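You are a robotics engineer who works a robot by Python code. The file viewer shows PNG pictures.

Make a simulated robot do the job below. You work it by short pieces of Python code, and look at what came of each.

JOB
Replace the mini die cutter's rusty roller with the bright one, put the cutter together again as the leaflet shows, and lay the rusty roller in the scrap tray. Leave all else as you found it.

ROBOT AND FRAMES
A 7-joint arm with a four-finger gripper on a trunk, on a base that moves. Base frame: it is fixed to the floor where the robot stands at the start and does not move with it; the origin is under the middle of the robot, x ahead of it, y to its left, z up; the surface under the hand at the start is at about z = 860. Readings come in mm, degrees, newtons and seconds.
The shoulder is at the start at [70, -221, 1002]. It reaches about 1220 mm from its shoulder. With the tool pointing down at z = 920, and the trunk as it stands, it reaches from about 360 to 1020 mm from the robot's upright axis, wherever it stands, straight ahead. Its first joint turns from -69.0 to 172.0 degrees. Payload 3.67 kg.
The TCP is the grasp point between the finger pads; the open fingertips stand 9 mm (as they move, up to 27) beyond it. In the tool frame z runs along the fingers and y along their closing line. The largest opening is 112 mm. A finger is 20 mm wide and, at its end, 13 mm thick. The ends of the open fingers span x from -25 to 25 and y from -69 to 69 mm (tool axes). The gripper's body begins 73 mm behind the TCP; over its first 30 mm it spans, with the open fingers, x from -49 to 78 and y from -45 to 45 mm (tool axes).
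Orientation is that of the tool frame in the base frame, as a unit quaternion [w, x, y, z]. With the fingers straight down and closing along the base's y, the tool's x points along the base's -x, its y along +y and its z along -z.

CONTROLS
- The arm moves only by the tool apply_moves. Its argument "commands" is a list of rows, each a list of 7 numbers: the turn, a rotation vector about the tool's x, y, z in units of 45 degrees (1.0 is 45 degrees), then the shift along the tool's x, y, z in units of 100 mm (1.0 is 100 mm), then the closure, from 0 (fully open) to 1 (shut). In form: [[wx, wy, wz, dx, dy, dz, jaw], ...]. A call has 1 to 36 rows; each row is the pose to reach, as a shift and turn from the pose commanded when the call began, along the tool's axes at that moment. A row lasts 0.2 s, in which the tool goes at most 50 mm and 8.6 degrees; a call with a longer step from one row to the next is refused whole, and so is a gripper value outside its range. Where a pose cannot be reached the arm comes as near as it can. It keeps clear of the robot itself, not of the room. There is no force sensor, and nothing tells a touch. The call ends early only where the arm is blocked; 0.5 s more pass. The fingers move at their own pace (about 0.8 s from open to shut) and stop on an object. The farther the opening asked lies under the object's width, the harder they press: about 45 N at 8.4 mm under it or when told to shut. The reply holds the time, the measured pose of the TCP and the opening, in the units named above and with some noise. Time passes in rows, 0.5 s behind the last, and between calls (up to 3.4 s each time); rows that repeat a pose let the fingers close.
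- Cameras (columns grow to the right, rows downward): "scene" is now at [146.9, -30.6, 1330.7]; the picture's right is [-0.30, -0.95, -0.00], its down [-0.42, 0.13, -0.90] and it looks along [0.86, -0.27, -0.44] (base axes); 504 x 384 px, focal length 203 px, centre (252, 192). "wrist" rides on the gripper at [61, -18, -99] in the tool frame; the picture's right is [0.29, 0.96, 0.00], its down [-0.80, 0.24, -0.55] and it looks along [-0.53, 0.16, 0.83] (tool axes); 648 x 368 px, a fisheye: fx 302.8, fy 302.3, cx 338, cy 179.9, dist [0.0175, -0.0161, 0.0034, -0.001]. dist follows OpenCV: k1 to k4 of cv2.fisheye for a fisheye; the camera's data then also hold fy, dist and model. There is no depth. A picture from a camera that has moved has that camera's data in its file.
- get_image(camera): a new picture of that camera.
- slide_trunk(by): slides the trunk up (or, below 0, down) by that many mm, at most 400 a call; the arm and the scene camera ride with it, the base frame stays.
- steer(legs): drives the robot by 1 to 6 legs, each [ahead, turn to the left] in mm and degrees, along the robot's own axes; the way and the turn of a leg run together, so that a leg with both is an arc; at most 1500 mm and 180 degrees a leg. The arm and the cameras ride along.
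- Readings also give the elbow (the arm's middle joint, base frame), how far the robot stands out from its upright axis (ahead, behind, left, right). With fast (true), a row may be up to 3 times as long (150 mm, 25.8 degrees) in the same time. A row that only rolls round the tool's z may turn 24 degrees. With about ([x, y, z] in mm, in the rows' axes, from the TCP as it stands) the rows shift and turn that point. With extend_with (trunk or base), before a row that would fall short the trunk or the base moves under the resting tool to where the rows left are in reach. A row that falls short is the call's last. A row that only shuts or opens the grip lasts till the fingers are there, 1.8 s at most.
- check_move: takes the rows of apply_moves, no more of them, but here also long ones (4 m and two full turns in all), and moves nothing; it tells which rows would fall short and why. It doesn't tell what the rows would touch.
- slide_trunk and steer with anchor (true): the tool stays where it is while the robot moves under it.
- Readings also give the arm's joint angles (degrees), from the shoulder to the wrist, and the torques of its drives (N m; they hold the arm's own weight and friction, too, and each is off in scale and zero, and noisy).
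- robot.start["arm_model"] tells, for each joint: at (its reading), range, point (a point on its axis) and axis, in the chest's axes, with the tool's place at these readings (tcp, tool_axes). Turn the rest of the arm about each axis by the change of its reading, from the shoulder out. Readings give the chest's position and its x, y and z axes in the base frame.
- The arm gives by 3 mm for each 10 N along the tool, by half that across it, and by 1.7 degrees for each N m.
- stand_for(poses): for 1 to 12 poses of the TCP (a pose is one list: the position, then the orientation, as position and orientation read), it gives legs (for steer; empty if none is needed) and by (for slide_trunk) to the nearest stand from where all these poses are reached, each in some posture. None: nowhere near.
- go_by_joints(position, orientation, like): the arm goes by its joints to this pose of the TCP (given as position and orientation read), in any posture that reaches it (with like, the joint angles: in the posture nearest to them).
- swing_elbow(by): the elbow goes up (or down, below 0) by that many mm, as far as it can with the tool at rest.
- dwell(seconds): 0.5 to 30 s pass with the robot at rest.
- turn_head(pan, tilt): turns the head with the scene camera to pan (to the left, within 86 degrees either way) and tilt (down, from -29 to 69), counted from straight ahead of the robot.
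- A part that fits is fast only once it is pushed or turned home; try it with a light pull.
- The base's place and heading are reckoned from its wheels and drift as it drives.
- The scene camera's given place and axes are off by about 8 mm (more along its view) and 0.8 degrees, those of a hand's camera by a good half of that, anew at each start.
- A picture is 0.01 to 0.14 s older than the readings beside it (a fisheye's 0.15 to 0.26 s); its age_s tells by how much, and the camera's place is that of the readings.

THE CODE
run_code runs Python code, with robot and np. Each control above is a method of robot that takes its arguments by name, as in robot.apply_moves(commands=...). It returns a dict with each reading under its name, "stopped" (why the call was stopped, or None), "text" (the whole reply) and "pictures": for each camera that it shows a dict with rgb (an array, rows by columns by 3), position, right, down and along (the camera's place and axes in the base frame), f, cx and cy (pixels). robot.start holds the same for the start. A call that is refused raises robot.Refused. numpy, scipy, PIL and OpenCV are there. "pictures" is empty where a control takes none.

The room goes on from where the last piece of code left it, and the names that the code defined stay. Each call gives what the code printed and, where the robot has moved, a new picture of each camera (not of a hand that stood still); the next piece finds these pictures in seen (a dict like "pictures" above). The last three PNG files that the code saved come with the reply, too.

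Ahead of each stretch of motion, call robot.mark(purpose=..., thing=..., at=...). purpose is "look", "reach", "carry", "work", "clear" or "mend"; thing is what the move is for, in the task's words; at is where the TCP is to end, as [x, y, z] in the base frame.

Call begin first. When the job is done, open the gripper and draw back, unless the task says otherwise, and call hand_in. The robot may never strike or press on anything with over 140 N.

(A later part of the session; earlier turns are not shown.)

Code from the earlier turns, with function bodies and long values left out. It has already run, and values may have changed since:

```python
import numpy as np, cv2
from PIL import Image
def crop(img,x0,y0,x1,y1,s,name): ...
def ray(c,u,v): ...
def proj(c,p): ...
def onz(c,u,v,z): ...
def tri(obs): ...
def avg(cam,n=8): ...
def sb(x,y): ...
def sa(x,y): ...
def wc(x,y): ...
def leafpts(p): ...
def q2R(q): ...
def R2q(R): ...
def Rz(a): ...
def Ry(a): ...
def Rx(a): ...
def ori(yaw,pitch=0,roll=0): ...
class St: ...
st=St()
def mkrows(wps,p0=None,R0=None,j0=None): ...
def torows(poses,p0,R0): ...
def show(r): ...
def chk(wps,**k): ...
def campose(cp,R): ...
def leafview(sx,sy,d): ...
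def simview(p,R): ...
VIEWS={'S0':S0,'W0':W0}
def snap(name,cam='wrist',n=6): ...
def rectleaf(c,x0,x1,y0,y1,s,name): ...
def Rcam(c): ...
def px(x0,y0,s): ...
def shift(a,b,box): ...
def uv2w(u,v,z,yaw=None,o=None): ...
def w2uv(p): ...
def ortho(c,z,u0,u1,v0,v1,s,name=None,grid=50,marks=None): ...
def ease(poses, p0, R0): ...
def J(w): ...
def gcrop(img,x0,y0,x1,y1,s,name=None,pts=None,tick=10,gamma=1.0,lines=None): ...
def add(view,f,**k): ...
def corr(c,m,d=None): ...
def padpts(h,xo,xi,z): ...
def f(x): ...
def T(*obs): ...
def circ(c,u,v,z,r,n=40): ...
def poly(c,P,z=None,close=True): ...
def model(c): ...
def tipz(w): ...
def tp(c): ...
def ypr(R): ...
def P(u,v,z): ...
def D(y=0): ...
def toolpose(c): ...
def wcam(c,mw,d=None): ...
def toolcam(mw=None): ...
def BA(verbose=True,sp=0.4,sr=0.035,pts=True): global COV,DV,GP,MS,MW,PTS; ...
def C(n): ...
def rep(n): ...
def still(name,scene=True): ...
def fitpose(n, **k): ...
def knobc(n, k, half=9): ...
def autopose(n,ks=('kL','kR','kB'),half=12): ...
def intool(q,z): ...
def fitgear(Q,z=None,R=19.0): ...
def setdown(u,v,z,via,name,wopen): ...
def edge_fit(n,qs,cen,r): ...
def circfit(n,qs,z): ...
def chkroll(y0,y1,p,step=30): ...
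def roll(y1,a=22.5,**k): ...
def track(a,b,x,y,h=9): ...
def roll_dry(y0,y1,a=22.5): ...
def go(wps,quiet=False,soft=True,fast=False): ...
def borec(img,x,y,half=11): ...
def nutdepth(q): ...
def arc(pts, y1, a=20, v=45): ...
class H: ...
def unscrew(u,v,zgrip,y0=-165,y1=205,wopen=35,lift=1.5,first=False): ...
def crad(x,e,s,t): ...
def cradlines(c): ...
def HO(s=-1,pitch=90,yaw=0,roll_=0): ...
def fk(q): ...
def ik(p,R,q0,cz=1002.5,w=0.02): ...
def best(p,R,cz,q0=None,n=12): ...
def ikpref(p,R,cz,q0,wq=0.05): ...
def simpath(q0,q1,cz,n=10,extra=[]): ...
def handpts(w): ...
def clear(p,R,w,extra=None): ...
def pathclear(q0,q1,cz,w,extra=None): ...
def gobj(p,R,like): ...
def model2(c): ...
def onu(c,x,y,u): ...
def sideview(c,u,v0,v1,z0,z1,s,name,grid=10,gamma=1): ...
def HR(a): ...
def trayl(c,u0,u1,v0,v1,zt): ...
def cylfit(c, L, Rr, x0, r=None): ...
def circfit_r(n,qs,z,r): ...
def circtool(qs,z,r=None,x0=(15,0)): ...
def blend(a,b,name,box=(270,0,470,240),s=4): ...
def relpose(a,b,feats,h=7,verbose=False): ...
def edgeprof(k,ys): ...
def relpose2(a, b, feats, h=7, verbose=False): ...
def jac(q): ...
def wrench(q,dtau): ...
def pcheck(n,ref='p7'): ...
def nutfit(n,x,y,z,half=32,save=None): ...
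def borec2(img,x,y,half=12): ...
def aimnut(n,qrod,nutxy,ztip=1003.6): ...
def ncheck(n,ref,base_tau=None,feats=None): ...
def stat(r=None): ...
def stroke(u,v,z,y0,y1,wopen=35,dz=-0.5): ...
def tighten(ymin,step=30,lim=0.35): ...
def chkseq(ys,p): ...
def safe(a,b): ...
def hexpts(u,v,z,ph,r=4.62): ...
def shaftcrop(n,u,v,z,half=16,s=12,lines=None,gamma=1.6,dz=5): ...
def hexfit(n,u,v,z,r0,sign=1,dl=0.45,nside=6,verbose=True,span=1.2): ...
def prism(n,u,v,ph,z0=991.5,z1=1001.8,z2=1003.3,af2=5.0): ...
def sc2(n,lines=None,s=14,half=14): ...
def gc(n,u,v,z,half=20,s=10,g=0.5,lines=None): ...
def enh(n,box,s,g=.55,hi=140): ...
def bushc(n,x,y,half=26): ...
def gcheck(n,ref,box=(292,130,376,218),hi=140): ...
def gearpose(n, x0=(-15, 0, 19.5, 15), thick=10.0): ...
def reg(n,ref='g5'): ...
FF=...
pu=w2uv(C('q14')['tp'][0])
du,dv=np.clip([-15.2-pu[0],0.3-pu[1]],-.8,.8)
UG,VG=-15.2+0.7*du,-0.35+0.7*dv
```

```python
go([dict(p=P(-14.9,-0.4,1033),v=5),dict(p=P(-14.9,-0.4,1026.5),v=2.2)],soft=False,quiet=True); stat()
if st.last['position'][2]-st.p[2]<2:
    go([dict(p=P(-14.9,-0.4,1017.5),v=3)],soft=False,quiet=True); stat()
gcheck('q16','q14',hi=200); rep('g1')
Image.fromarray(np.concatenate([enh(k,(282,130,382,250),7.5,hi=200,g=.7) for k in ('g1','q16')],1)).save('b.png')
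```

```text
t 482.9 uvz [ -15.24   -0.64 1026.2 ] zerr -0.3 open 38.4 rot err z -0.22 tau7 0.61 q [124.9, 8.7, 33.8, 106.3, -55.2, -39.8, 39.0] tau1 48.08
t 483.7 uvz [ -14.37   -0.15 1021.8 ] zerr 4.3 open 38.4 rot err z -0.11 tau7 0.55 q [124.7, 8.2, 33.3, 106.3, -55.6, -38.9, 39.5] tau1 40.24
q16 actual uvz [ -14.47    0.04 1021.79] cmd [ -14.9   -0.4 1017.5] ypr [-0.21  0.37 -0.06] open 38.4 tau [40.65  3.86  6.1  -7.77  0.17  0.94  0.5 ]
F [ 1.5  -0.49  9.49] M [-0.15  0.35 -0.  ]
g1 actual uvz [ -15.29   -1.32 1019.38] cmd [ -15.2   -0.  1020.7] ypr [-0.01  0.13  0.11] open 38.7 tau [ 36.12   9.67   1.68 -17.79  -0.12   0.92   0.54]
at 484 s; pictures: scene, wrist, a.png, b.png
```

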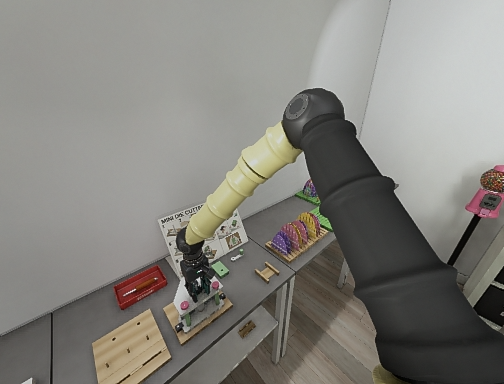

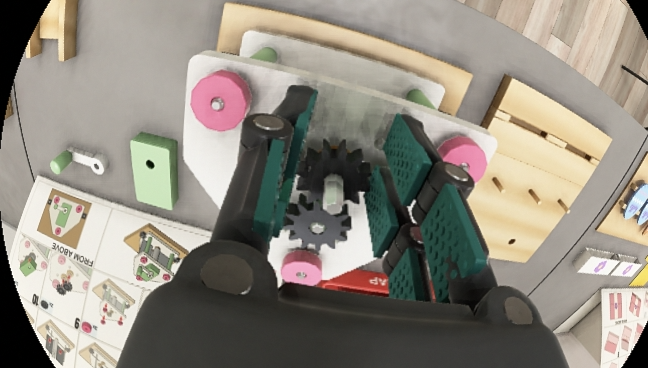

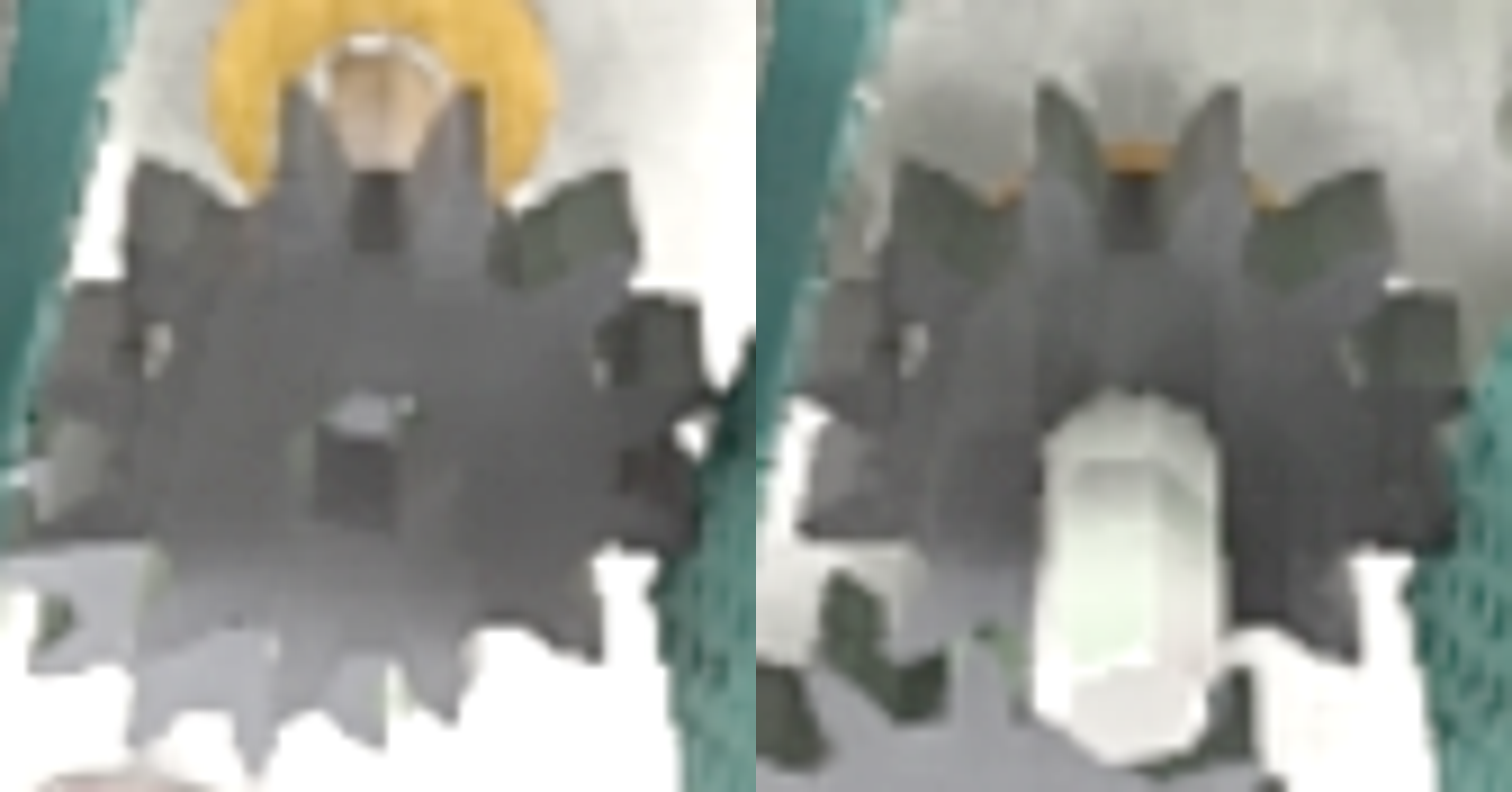

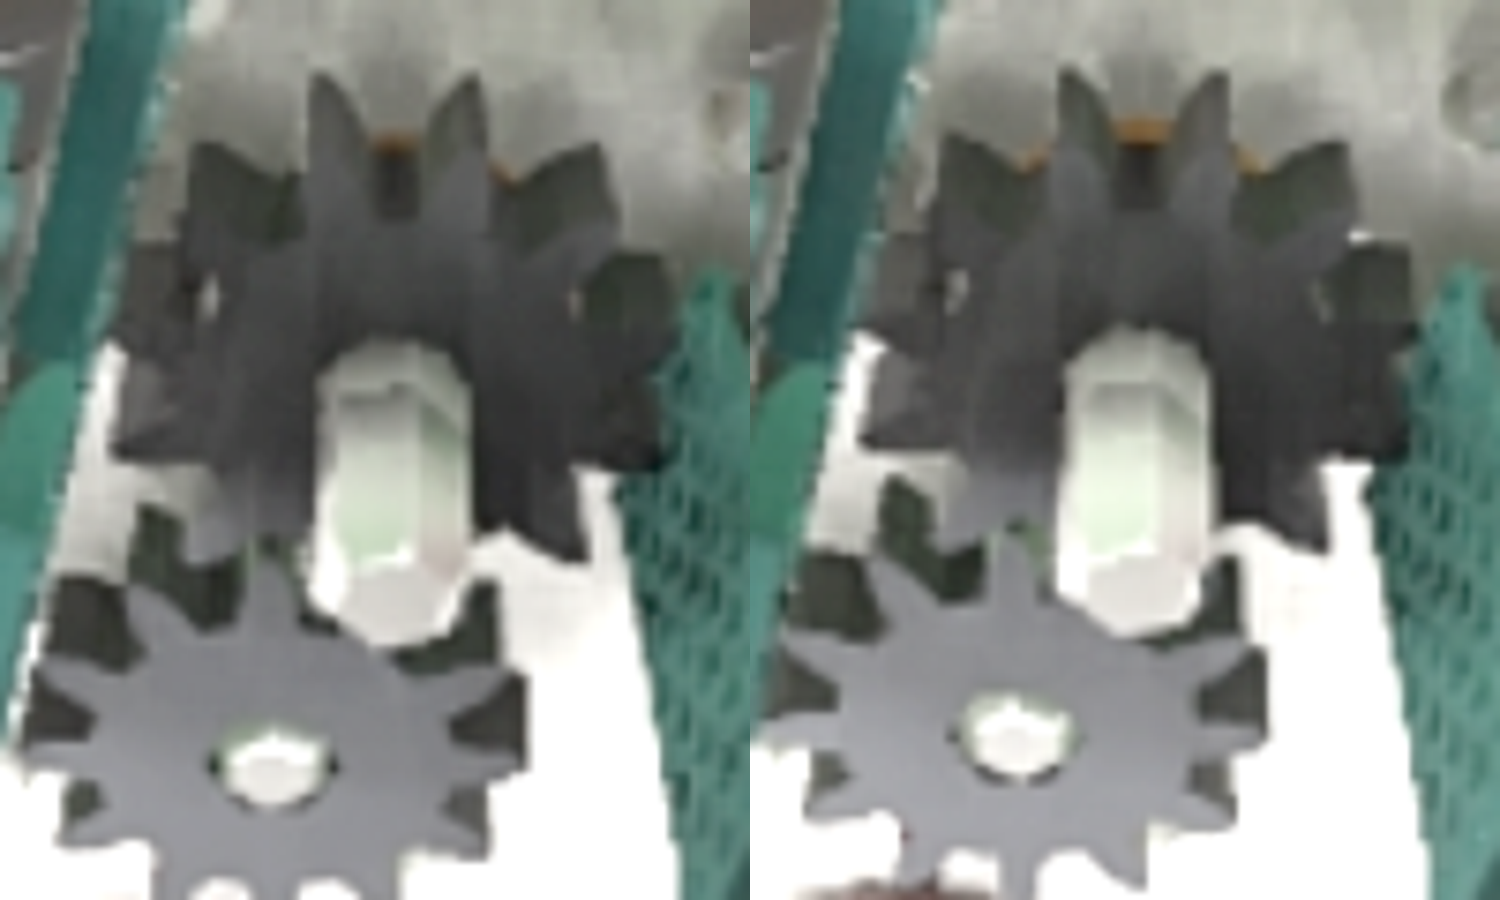

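```python
F1=[(217,106,('z',1002)),(150,166,('z',877)),(99,167,('z',870)),(58,165,('z',900)),(514,245,('z',875)),(499,187,('z',885)),(170,210,('z',877)),(190,58,('z',988)),(497,144,('z',988)),(225,7,('z',878)),(472,77,('z',878)),(302,277,('z',1002)),(184,160,('z',988)),(246,34,('z',892)),(443,76,('z',892)),(535,200,('z',885))]
DV['q16']=relpose2('g1','q16',F1,verbose=True)
for nm,(x,y,h,z) in dict(rear=(318,232,9,1002),top=(334,208,7,1023),toothA=(325,142,5,992),toothB=(345,142,5,992),toothC=(357,203,5,1002),toothD=(298,190,5,1002),sbase=(334,178,7,1002),ft=(318,247,5,1002)).items():
    q,cc=track(VIEWS['g1']['rgb'],VIEWS['q16']['rgb'],x,y,h)
    a=w2uv(onz(C('g1'),x,y,z)); b=w2uv(onz(C('q16'),*q,z)); print(nm,np.round(q-[x,y],2),round(cc,2),'apparent shift uv',np.round(b-a,2)[:2])
```

```text
(217, 106) [-0.41 -0.02] 0.944
(150, 166) [-0.06  0.08] 0.994
(99, 167) [0.05 0.01] 0.986
(58, 165) [-0.03 -0.07] 0.994
(514, 245) [0.06 0.12] 0.993
(499, 187) [-0.   -0.14] 0.981
(170, 210) [0.02 0.02] 0.995
(190, 58) [0.12 0.87] 0.996
(497, 144) [-0.22  1.  ] 0.972
(225, 7) [-0.19 -0.09] 0.994
(472, 77) [-0.15  0.11] 0.991
(302, 277) [-1.52  3.63] 0.725
(184, 160) [0.19 0.67] 0.998
(246, 34) [ 0.   -0.31] 0.992
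(443, 76) [0.17 0.75] 0.99
(535, 200) [ 0.11 -0.05] 0.991
g1 -> q16 n 15 dpos uvz [0.65 0.53 2.16] rot uvz [ 0.   -0.27 -0.13] med 0.1
rear [-0.74 -3.9 ] 0.96 apparent shift uv [ 0.19 -0.24]
top [-1.19 -1.79] 0.93 apparent shift uv [1.57 0.22]
toothA [-0.19 -0.5 ] 0.98 apparent shift uv [1.59 0.59]
toothB [-0.64 -0.7 ] 0.98 apparent shift uv [1.52 0.49]
toothC [-1.06 -1.43] 0.99 apparent shift uv [1.69 0.34]
toothD [ 0.14 -1.78] 0.98 apparent shift uv [1.28 0.43]
sbase [-1.08 -1.17] 0.98 apparent shift uv [1.64 0.2 ]
ft [-0.63 -3.82] 0.97 apparent shift uv [ 0.24 -0.21]
at 484 s; pictures: none, as the robot has not moved
```

```python
robot.mark(purpose='clear',thing='front gear',at=[float(x) for x in P(-15.3,-0.4,1062)])
go([dict(p=P(-15.3,-0.5,1021.2)),dict(j=J(53),jnow=True,n=2),dict(p=P(-15.3,-0.4,1040),v=20),dict(p=P(5,-10,1064),j=J(62),v=25)],quiet=True)
still('q17'); rep('q17'); rep('g0')
gcrop(VIEWS['q17']['rgb'],280,50,440,220,6,'a.png',gamma=.8)
gcrop(VIEWS['g0']['rgb'],270,40,430,210,6,'b.png',gamma=.8)
for k in ['co0','co1','co2','co3','co4']: rep(k)
```

```text
q17 actual uvz [   4.81   -7.78 1064.28] cmd [   5.  -10. 1064.] ypr [-0.14  0.13  0.09] open 61.2 tau [ 47.63   4.95   8.94 -10.57   0.01   0.84   0.56]
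g0 actual uvz [  13.46   -0.29 1061.01] cmd [  14.     0.3 1062. ] ypr [-0.13  0.11  0.1 ] open 66.0 tau [ 37.09  11.07   1.99 -18.61  -0.07   0.79   0.47]
co0 actual uvz [  17.01   -0.61 1078.93] cmd [  16.7   -0.  1080. ] ypr [-0.04  0.04 -0.07] open 72.5 tau [ 37.34  10.91   1.93 -18.24  -0.08   0.74   0.55]
co1 actual uvz [  16.17   -0.72 1019.65] cmd [  16.2    0.3 1019.3] ypr [-0.13  0.16 -0.05] open 50.3 tau [ 38.77  11.15   2.41 -17.87  -0.18   0.79   0.47]
co2 actual uvz [  16.27   -0.76 1071.07] cmd [  16.2   -0.  1072. ] ypr [-0.04  0.09 -0.03] open 50.3 tau [ 37.48   9.98   2.15 -18.31  -0.07   0.8    0.48]
co3 actual uvz [ 129.98 -174.06  891.68] cmd [ 130.  -175.   892.5] ypr [-0.06  0.15  0.03] open 50.3 tau [ 53.32   4.76   4.2  -17.48  -0.07   0.82   0.52]
co4 actual uvz [ 130.61 -175.4   892.13] cmd [ 130.  -175.   892.5] ypr [-0.06  0.15  0.06] open None tau None
at 487 s; pictures: scene, wrist, a.png, b.png
```

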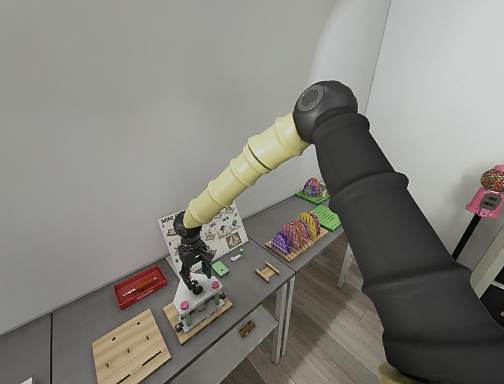

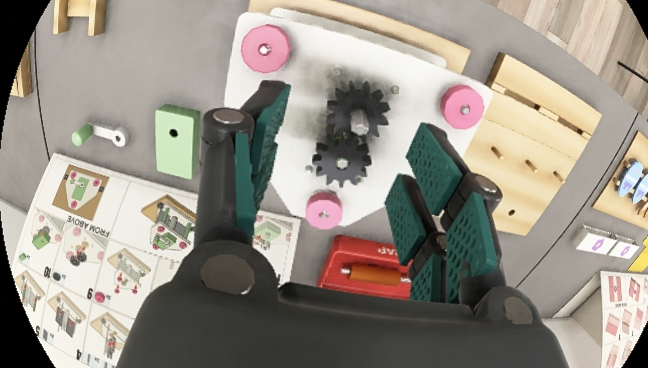

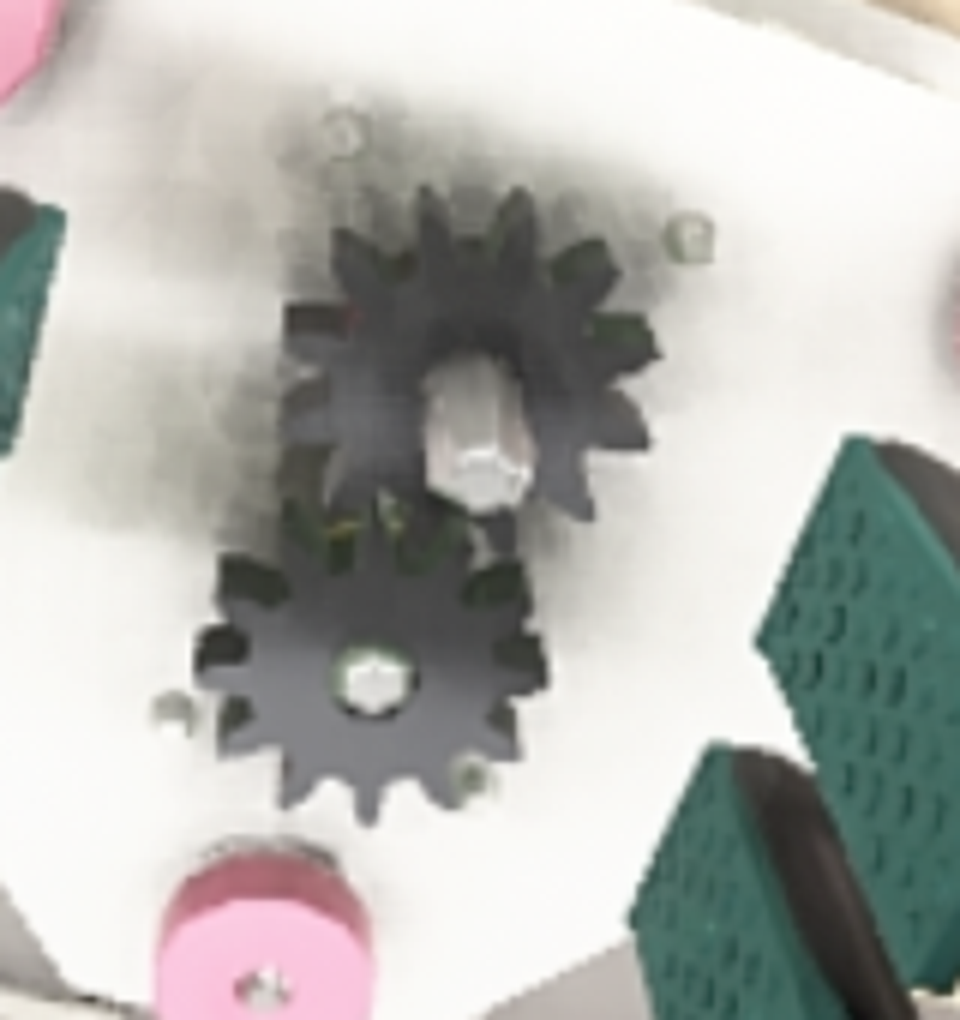

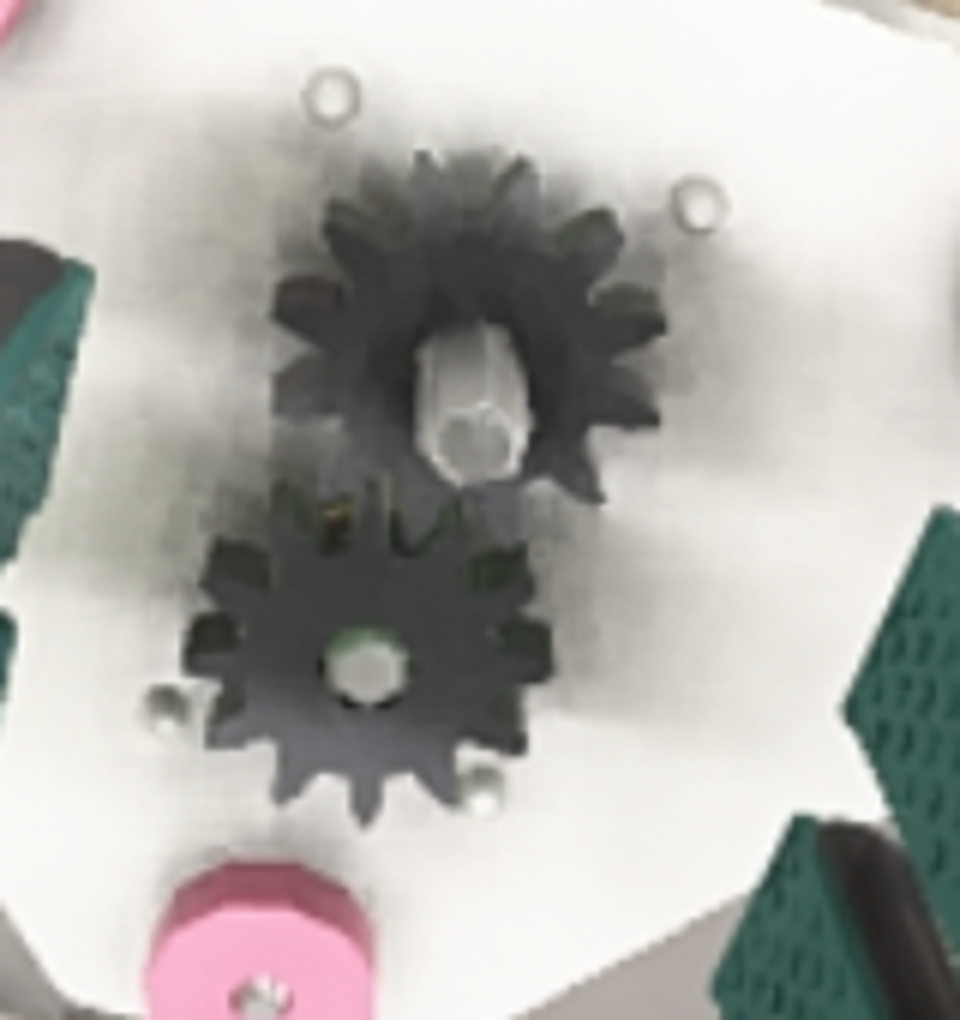

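```python
robot.mark(purpose='reach',thing='cover',at=[float(x) for x in P(130,-175,892.5)])
go([dict(p=P(90,-130,1050),j=J(68),v=44),dict(p=P(130,-175,990),v=40),dict(p=P(130,-175,930),v=35)])
still('v0'); rep('v0')
Image.fromarray(VIEWS['v0']['rgb']).resize((1296,736),Image.BICUBIC).save('a.png')
blend('co3','co4','b.png',box=(240,40,460,290),s=3.5)
blend('co1','co2','c.png',box=(240,40,460,290),s=3.5)
```

```text
t 489.1 pos [ 890.  -109.2  930.6] err [ 0.62 -1.75  0.6 ] rot err [-0.11 -0.02  0.  ] open 68.2 stopped None
   q [106.0, 13.1, 35.0, 73.3, -52.0, -49.9, 14.4] tau [59.22, 2.67, 9.45, -11.51, -0.17, 0.9, 0.52] chest z 1330.0
v0 actual uvz [ 129.85 -176.49  930.72] cmd [ 130. -175.  930.] ypr [-0.21  0.19 -0.07] open 68.2 tau [ 58.19   3.02   9.69 -11.13  -0.11   0.77   0.51]
at 490 s; pictures: scene, wrist, a.png, b.png, c.png
```

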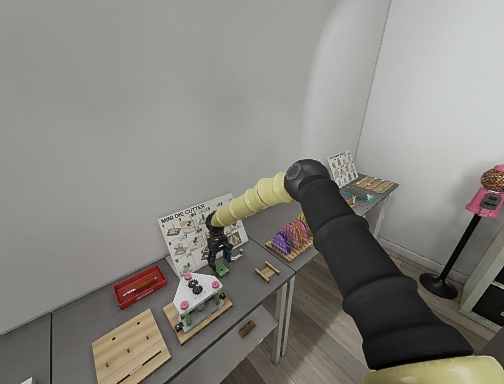

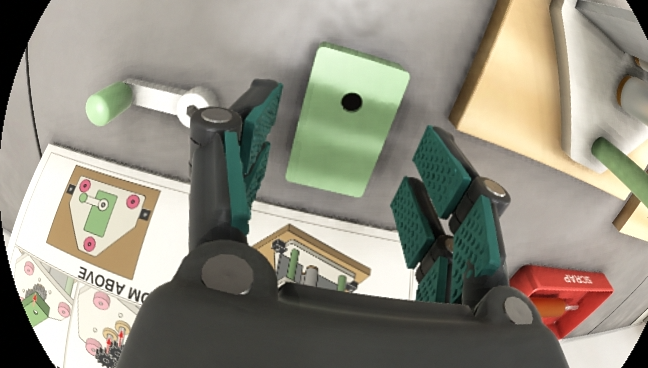

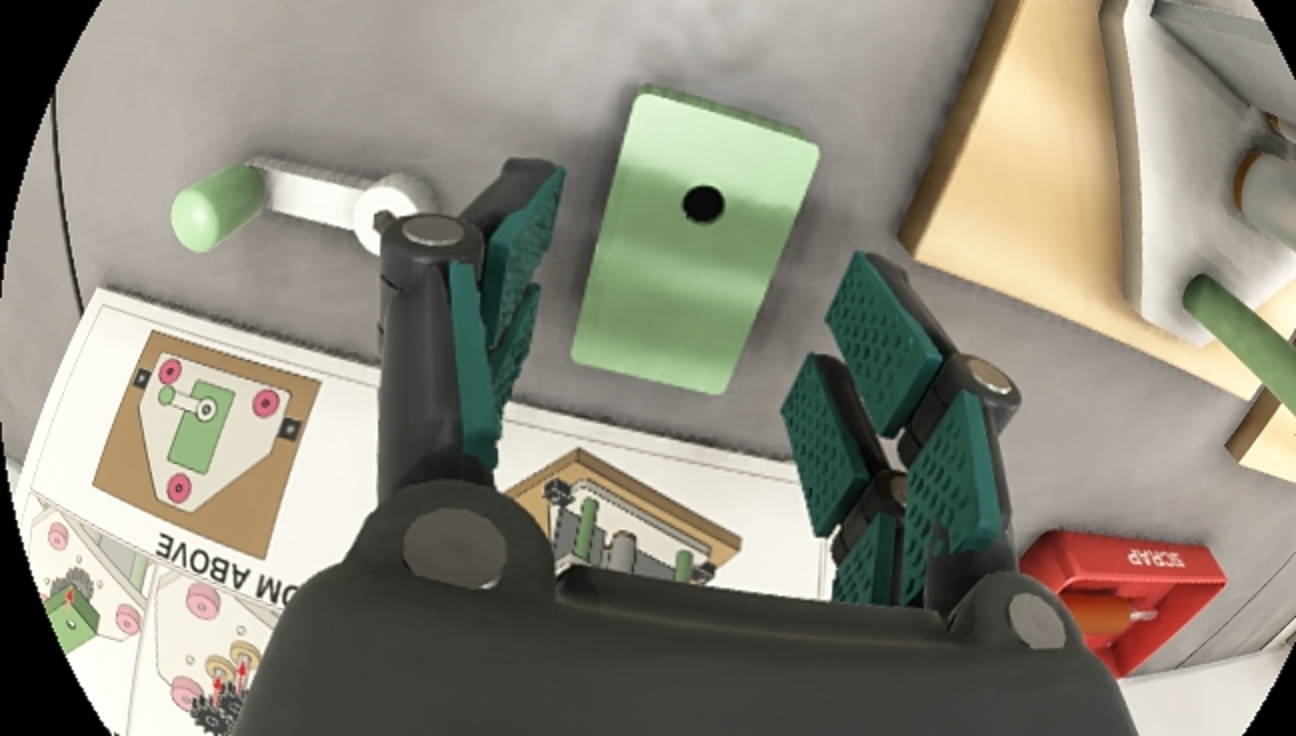

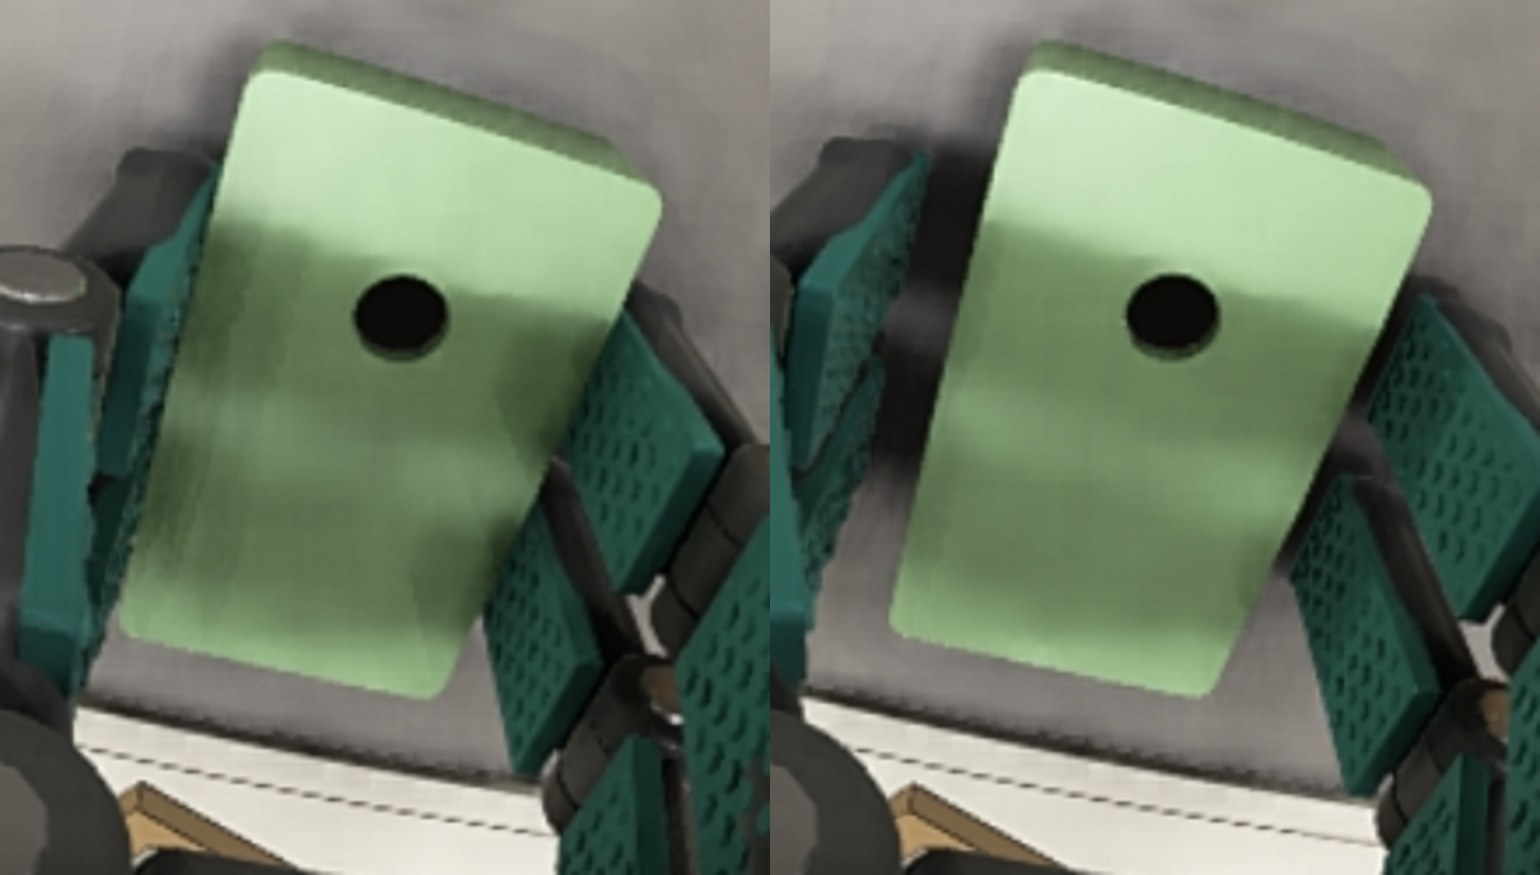

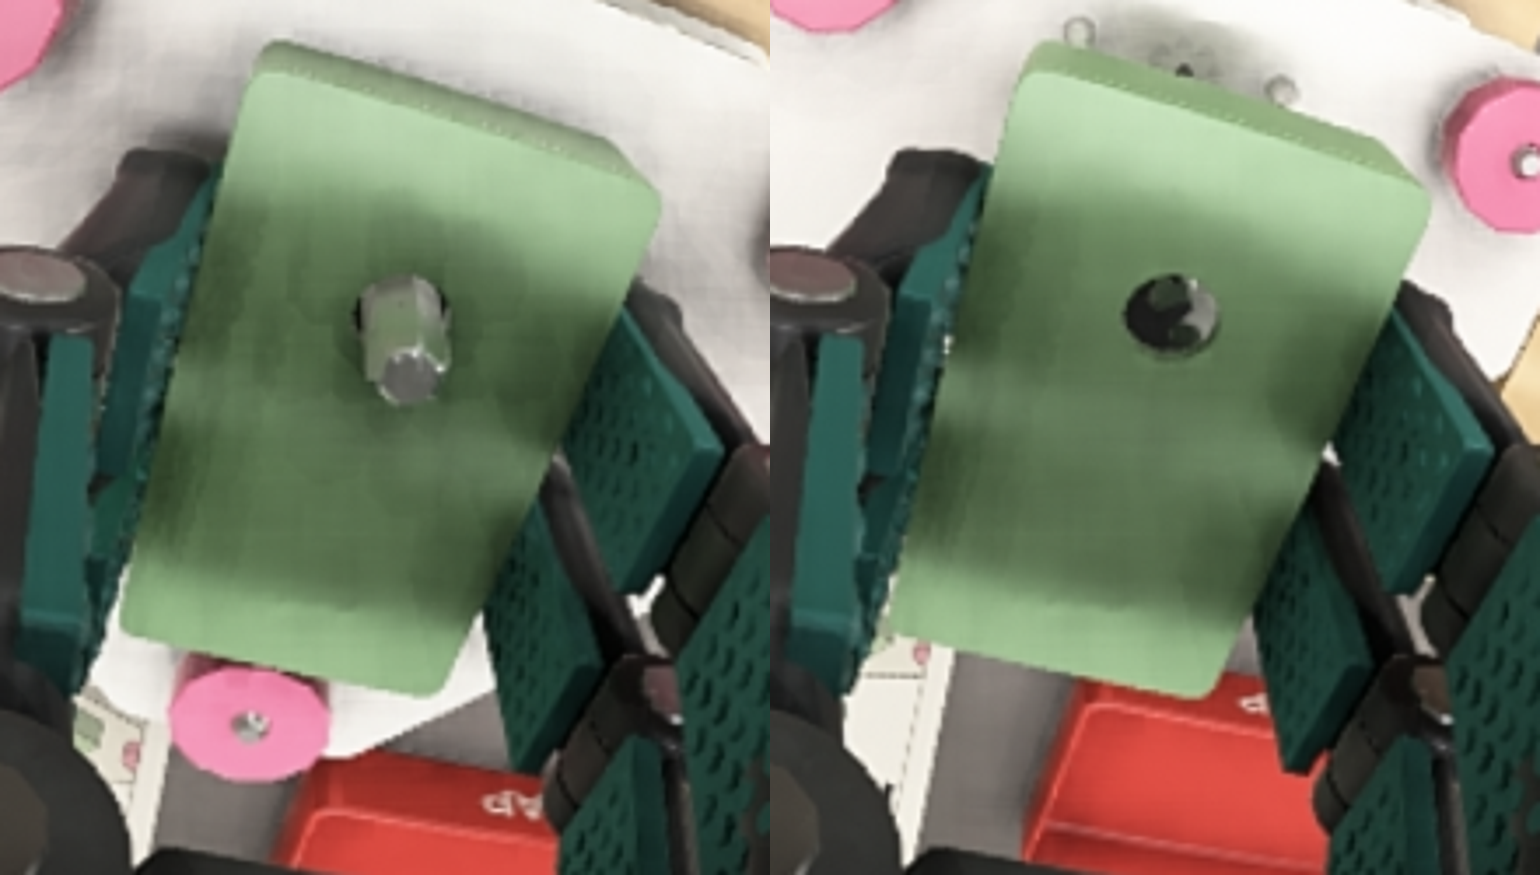

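```python
def darkc(n,x,y,half=20):
    img=VIEWS[n]['rgb']; S=6; x0,y0=int(x-half),int(y-half)
    g=cv2.resize(img[y0:y0+2*half,x0:x0+2*half],None,fx=S,fy=S,interpolation=cv2.INTER_CUBIC).astype(float)[...,1]
    m=(g<0.5*np.median(np.r_[g[0],g[-1],g[:,0],g[:,-1]])).astype(np.uint8); cs,_=cv2.findContours(m,cv2.RETR_EXTERNAL,cv2.CHAIN_APPROX_NONE); k=max(cs,key=cv2.contourArea)[:,0][::3]
    return np.c_[x0+(k[:,0]+.5)/S-.5,y0+(k[:,1]+.5)/S-.5]
Q4=darkc('co4',355,130); print('co4 hole in tool',circtool(Q4,11.6,x0=(16,0)))
Q0=darkc('v0',351,101); print('v0 hole',circfit('v0',Q0,880.3))
FC=[(316,62,('z',880.3)),(426,96,('z',880.3)),(276,219,('z',880.3)),(364,237,('z',880.3)),(355,119,('z',880.3)),(343,130,('z',880.3)),(367,130,('z',880.3)),(355,141,('z',880.3))]
d=relpose2('co4','v0',FC,verbose=True)
print(w2uv(wcam(VIEWS['v0'],MW,d)['tp'][0]),w2uv(C('v0')['tp'][0]))
```

```text
co4 hole in tool (array([16.97,  0.15,  5.42]), np.float64(0.59))
v0 hole [ 113.64 -175.75    5.34]
(316, 62) [ 0.05 -0.14] 0.981
(426, 96) [-0.  -0.3] 0.987
(276, 219) [-0.05 -0.11] 0.953
(364, 237) [ 0.55 -0.01] 0.979
(355, 119) [0.41 0.15] 0.996
(343, 130) [0.17 0.12] 0.993
(367, 130) [-0.08  0.12] 0.994
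(355, 141) [-0.22  0.05] 0.989
co4 -> v0 n 8 dpos uvz [-0.91 -0.32 38.12] rot uvz [-0.29 -0.51 -0.05] med 0.07
[ 129.71 -175.73  930.24] [ 129.85 -176.49  930.72]
at 490 s; pictures: none, as the robot has not moved
```

```python
go([dict(p=P(130.6,-175.2,905),v=25),dict(p=P(130.6,-175.2,891.6),v=12),dict(j=J(39),jnow=True,n=2)])
snap('v1')
robot.mark(purpose='carry',thing='cover',at=[float(x) for x in P(16.5,0,1019.5)])
go([dict(p=P(130.6,-175.2,925),v=25),dict(p=P(105,-150,1060),v=45),dict(p=P(16.5,-0.3,1072),v=40)])
still('v2'); rep('v2')
blend('co2','v2','a.png',box=(240,20,470,290),s=3.4)
for n in ['co1','co2','v2']:
    for nm,(x,y) in dict(c1=(316,62),c2=(426,96),c3=(276,219),c4=(364,237)).items():
        q,cc=track(VIEWS['co2']['rgb'],VIEWS[n]['rgb'],x,y,6); print(n,nm,np.round(q-[x,y],2),round(cc,2),end=' | ')
    print()
Image.fromarray(VIEWS['v2']['rgb']).resize((1296,736),Image.BICUBIC).save('b.png')
```

```text
t 491.4 pos [ 889.8 -107.5  892.2] err [-0.21 -0.1   0.6 ] rot err [ 0.02 -0.11 -0.33] open 49.9 stopped None
   q [102.5, 12.6, 35.2, 71.2, -53.3, -48.5, 14.6] tau [57.99, 2.86, 8.96, -10.43, -0.09, 0.8, 0.55] chest z 1332.5
t 494.4 pos [ 714.4    8.  1071.6] err [-0.93  0.96 -0.4 ] rot err [ 0.02 -0.11 -0.33] open 49.9 stopped None
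   q [126.1, 9.4, 36.9, 102.3, -51.8, -45.6, 35.6] tau [48.0, 6.21, 9.55, -11.51, -0.01, 0.8, 0.48] chest z 1331.7
v2 actual uvz [  16.05    1.19 1071.4 ] cmd [  16.5   -0.3 1072. ] ypr [-0.25  0.15 -0.03] open 49.9 tau [ 48.18   6.44   8.84 -11.59  -0.01   0.83   0.49]
co1 c1 [-0.17 -0.46] 0.9 | Traceback (most recent call last):
  File "code185", line 9, in <module>
    q,cc=track(VIEWS['co2']['rgb'],VIEWS[n]['rgb'],x,y,6); print(n,nm,np.round(q-[x,y],2),round(cc,2),end=' | ')
         ~~~~~^^^^^^^^^^^^^^^^^^^^^^^^^^^^^^^^^^^^^^^^^^^
  File "code49", line 7, in track
    cc,W=cv2.findTransformECC(A[y-h:y+h+1,x-h:x+h+1],B,W,cv2.MOTION_TRANSLATION,(3,100,1e-6),None,1)
         ~~~~~~~~~~~~~~~~~~~~^^^^^^^^^^^^^^^^^^^^^^^^^^^^^^^^^^^^^^^^^^^^^^^^^^^^^^^^^^^^^^^^^^^^^^^
cv2.error: OpenCV(4.12.0) /io/opencv/modules/video/src/ecc.cpp:589: error: (-7:Iterations do not converge) The algorithm stopped before its convergence. The correlation is going to be minimized. Images may be uncorrelated or non-overlapped in function 'findTransformECC'
at 495 s; pictures: scene, wrist, a.png
```

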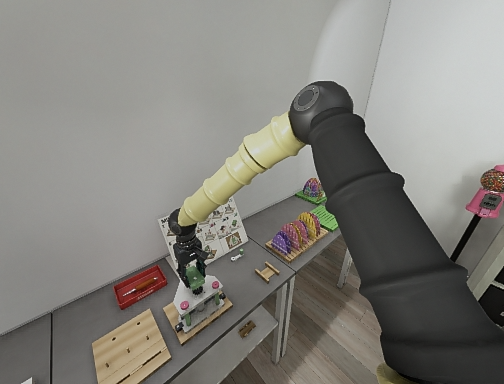

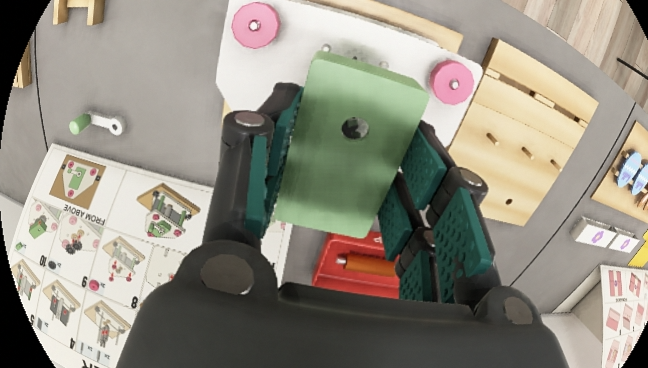

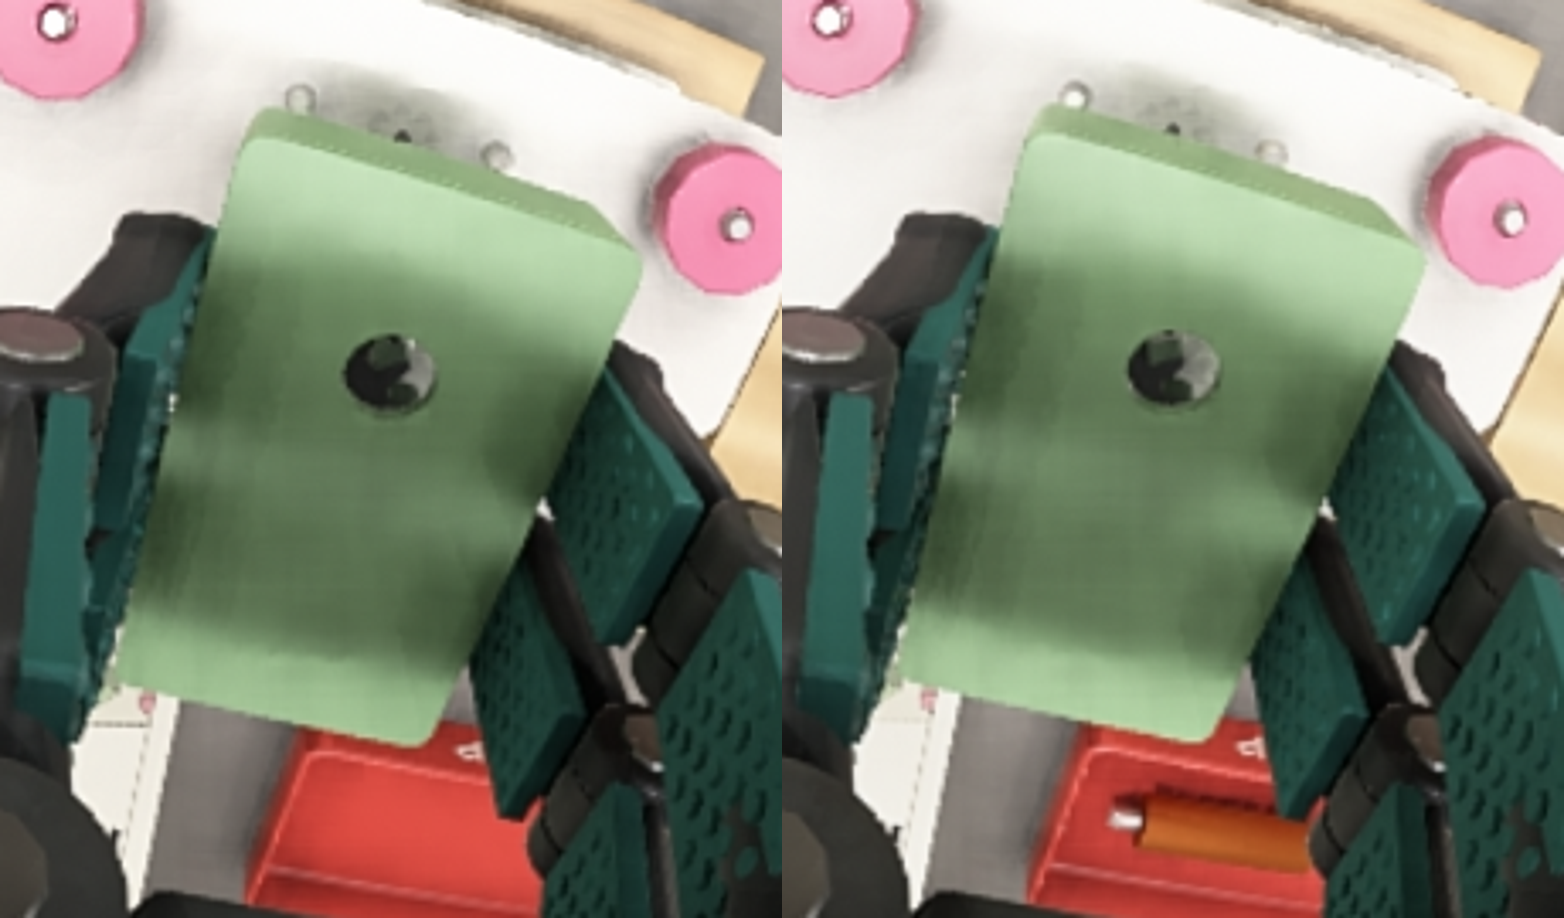

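```python
def coverpose(n):
    # fit the cover's top outline (green against anything) and hole in the tool frame
    img=VIEWS[n]['rgb'].astype(float); g=img[...,1]-(img[...,0]+img[...,2])/2; L=img.mean(2); tc=toolcam()
    out={}
    for nm,(x,y) in dict(c1=(316,62),c2=(426,96),c3=(276,219),c4=(364,237),h1=(355,119),h2=(343,130),b1=(319,53),b2=(413,80)).items():
        try:
            q,cc=track(VIEWS['co3']['rgb'],VIEWS[n]['rgb'],x,y,5); out[nm]=(np.round(q-[x,y],2),round(cc,2))
        except Exception: pass
    print(n,out)
for n in ['co1','co2','v1','v2']: coverpose(n)
print('v1 hole',circtool(darkc('v1',355,130),11.6,x0=(16,0)),'co3 hole',circtool(darkc('co3',355,130),11.6,x0=(16,0)))
FV=[(256,26,('z',1002)),(456,86,('z',1002)),(115,128,('z',870)),(76,128,('z',900)),(510,203,('z',875)),(494,139,('z',885)),(527,151,('z',885)),(463,36,('z',878)),(100,22,('z',881)),(56,20,('z',881)),(598,103,('z',875)),(524,225,('z',875)),(375,231,('z',895))]
FVp=[(328,49,('z',990)),(386,66,('z',990)),(217,82,('z',988)),(482,68,('z',988))]
d=relpose2('co2','v2',FV,verbose=True)
cb=wcam(VIEWS['v2'],MW,d)
for x,y,pl in FVp:
    q,cc=track(VIEWS['co2']['rgb'],VIEWS['v2']['rgb'],x,y,5); print((x,y),round(cc,2),np.round(w2uv(onz(cb,*q,pl[1]))-w2uv(onz(C('co2'),x,y,pl[1])),2))
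Image.fromarray(VIEWS['co1']['rgb']).resize((1296,736),Image.BICUBIC).save('b.png')
```

```text
co1 {'c1': (array([1.12, 0.18]), 0.96), 'c2': (array([-8.7 , -2.49]), 0.66), 'c3': (array([-4.52, -0.57]), 0.54), 'c4': (array([7.35, 3.81]), 0.83), 'h1': (array([ 1.76, -6.26]), 0.93), 'h2': (array([-5.18,  9.08]), 0.88), 'b1': (array([0.8 , 0.54]), 0.86), 'b2': (array([0.87, 1.05]), 0.79)}
co2 {'c1': (array([1.48, 0.46]), 0.95), 'c2': (array([ -0.39, -12.93]), 0.76), 'c3': (array([-2.93, -3.9 ]), 0.62), 'c4': (array([ 0.31, -0.11]), 0.99), 'h1': (array([-1.73, -0.15]), 0.95), 'h2': (array([ 0.08, -0.33]), 0.99), 'b1': (array([1.01, 2.14]), 0.69), 'b2': (array([6.05, 6.58]), 0.73)}
v1 {'c1': (array([ 0.91, -1.41]), 0.99), 'c2': (array([ 0.38, -1.33]), 0.99), 'c3': (array([ 0.3, -1.1]), 0.98), 'c4': (array([-0.08, -1.05]), 0.99), 'h1': (array([ 0.29, -1.3 ]), 1.0), 'h2': (array([ 0.55, -1.35]), 1.0), 'b1': (array([-0.37, -1.56]), 0.92), 'b2': (array([-0.05, -1.41]), 0.92)}
v2 {'c1': (array([ 2.77, -0.98]), 0.82), 'c2': (array([8.72, 1.87]), 0.71), 'c3': (array([-1.93, -4.35]), 0.59), 'c4': (array([ 0.39, -1.23]), 0.99), 'h1': (array([-3.29, -0.04]), 0.88), 'h2': (array([ 0.51, -1.72]), 0.98), 'b1': (array([5.12, 1.  ]), 0.69), 'b2': (array([6.12, 5.46]), 0.78)}
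v1 hole (array([17.47,  0.02,  5.32]), np.float64(0.53)) co3 hole (array([16.69,  0.05,  5.44]), np.float64(0.39))
(256, 26) [-0.03 -0.11] 0.962
(456, 86) [-0.06  0.03] 0.927
(115, 128) [0.03 0.11] 0.994
(76, 128) [-0.09  0.08] 0.995
(510, 203) [-0.01  0.12] 0.996
(494, 139) [-0.09 -0.03] 0.991
(527, 151) [-0.08 -0.28] 0.986
(463, 36) [0.07 0.1 ] 0.993
(100, 22) [ 0.05 -0.05] 0.987
(56, 20) [ 0.02 -0.01] 0.989
(598, 103) [0.06 0.  ] 0.996
(524, 225) [0.15 0.04] 0.998
(375, 231) [0.38 0.03] 0.983
co2 -> v2 n 12 dpos uvz [0.33 1.42 0.93] rot uvz [-0.01 -0.04 -0.22] med 0.05
(328, 49) 0.78 [0.31 0.08 0.  ]
(386, 66) 0.82 [-0.05  0.33  0.  ]
(217, 82) 1.0 [0.47 0.3  0.  ]
(482, 68) 0.99 [0.64 0.64 0.  ]
at 495 s; pictures: b.png
```

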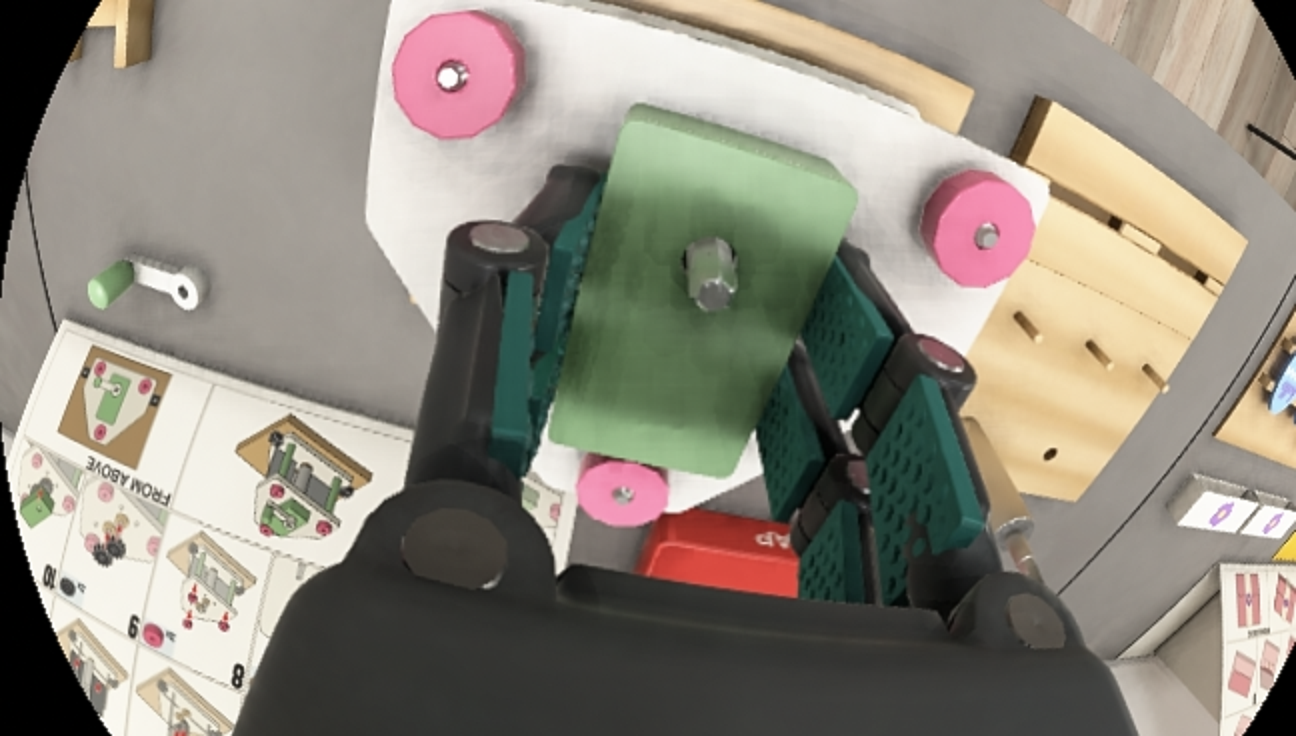

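```python
robot.mark(purpose='work',thing='cover',at=[float(x) for x in P(17.1,-0.7,1019.5)])
go([dict(p=P(17.15,-0.72,1042),R=D(0.15),v=15),dict(p=P(17.15,-0.72,1032),v=3.4)],soft=False,quiet=True); stat()
if st.last['position'][2]-st.p[2]<2:
    go([dict(p=P(17.15,-0.72,1025),v=3.5)],soft=False,quiet=True); stat()
still('v3'); rep('v3'); print(wrench(VIEWS['v3']['q'],VIEWS['v3']['tau']-VIEWS['v2']['tau'])[:2])
F0=[(225,38,('z',1002)),(493,118,('z',1002)),(93,145,('z',870)),(52,145,('z',900)),(525,227,('z',875)),(514,162,('z',885)),(549,177,('z',885)),(485,45,('z',878)),(311,247,('z',1002)),(622,122,('z',875)),(537,248,('z',875)),(521,50,('z',875)),(68,32,('z',881))]
d=relpose2('co1','v3',F0,verbose=True)
cb=wcam(VIEWS['v3'],MW,d)
for x,y,z in ((183,106,988),(523,93,988)):
    ca=C('co1'); X=onz(ca,x,y,z); q0=proj(cb,X)
    print((x,y),q0)
blend('co1','v3','a.png',box=(240,20,470,290),s=3.4)
```

```text
t 496.7 uvz [  17.53   -0.36 1033.  ] zerr 1.0 open 49.9 rot err z 0.1 tau7 0.5 q [123.2, 8.3, 35.5, 101.6, -53.9, -42.9, 36.4] tau1 48.55
t 497.4 uvz [  16.77   -0.36 1025.6 ] zerr 0.6 open 49.9 rot err z 0.1 tau7 0.52 q [122.7, 8.0, 35.1, 101.5, -54.1, -42.3, 36.5] tau1 49.65
v3 actual uvz [  16.6    -0.17 1025.66] cmd [  17.15   -0.72 1025.  ] ypr [ 0.27  0.06 -0.07] open 49.9 tau [ 48.69   6.72   9.17 -10.2    0.     0.78   0.55]
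(array([ 4.41, -0.34, -1.5 ]), array([0.13, 0.96, 0.06]))
(225, 38) [0.06 0.04] 0.95
(493, 118) [-0.45 -0.11] 0.833
(93, 145) [-0.02 -0.07] 0.989
(52, 145) [ 0.   -0.09] 0.992
(525, 227) [-0.15  0.11] 0.992
(514, 162) [ 0.02 -0.07] 0.994
(549, 177) [0.23 0.14] 0.987
(485, 45) [-0.08 -0.11] 0.995
(311, 247) [-0.16  0.06] 0.822
(622, 122) [ 0.   -0.05] 0.996
(537, 248) [0.   0.05] 0.997
(521, 50) [-0.05  0.05] 0.994
(68, 32) [-0.17 -0.11] 0.98
co1 -> v3 n 11 dpos uvz [0.3  0.11 6.05] rot uvz [0.01 0.03 0.3 ] med 0.05
(183, 106) [187.8  100.67]
(523, 93) [517.44  89.74]
at 498 s; pictures: scene, wrist, a.png
```

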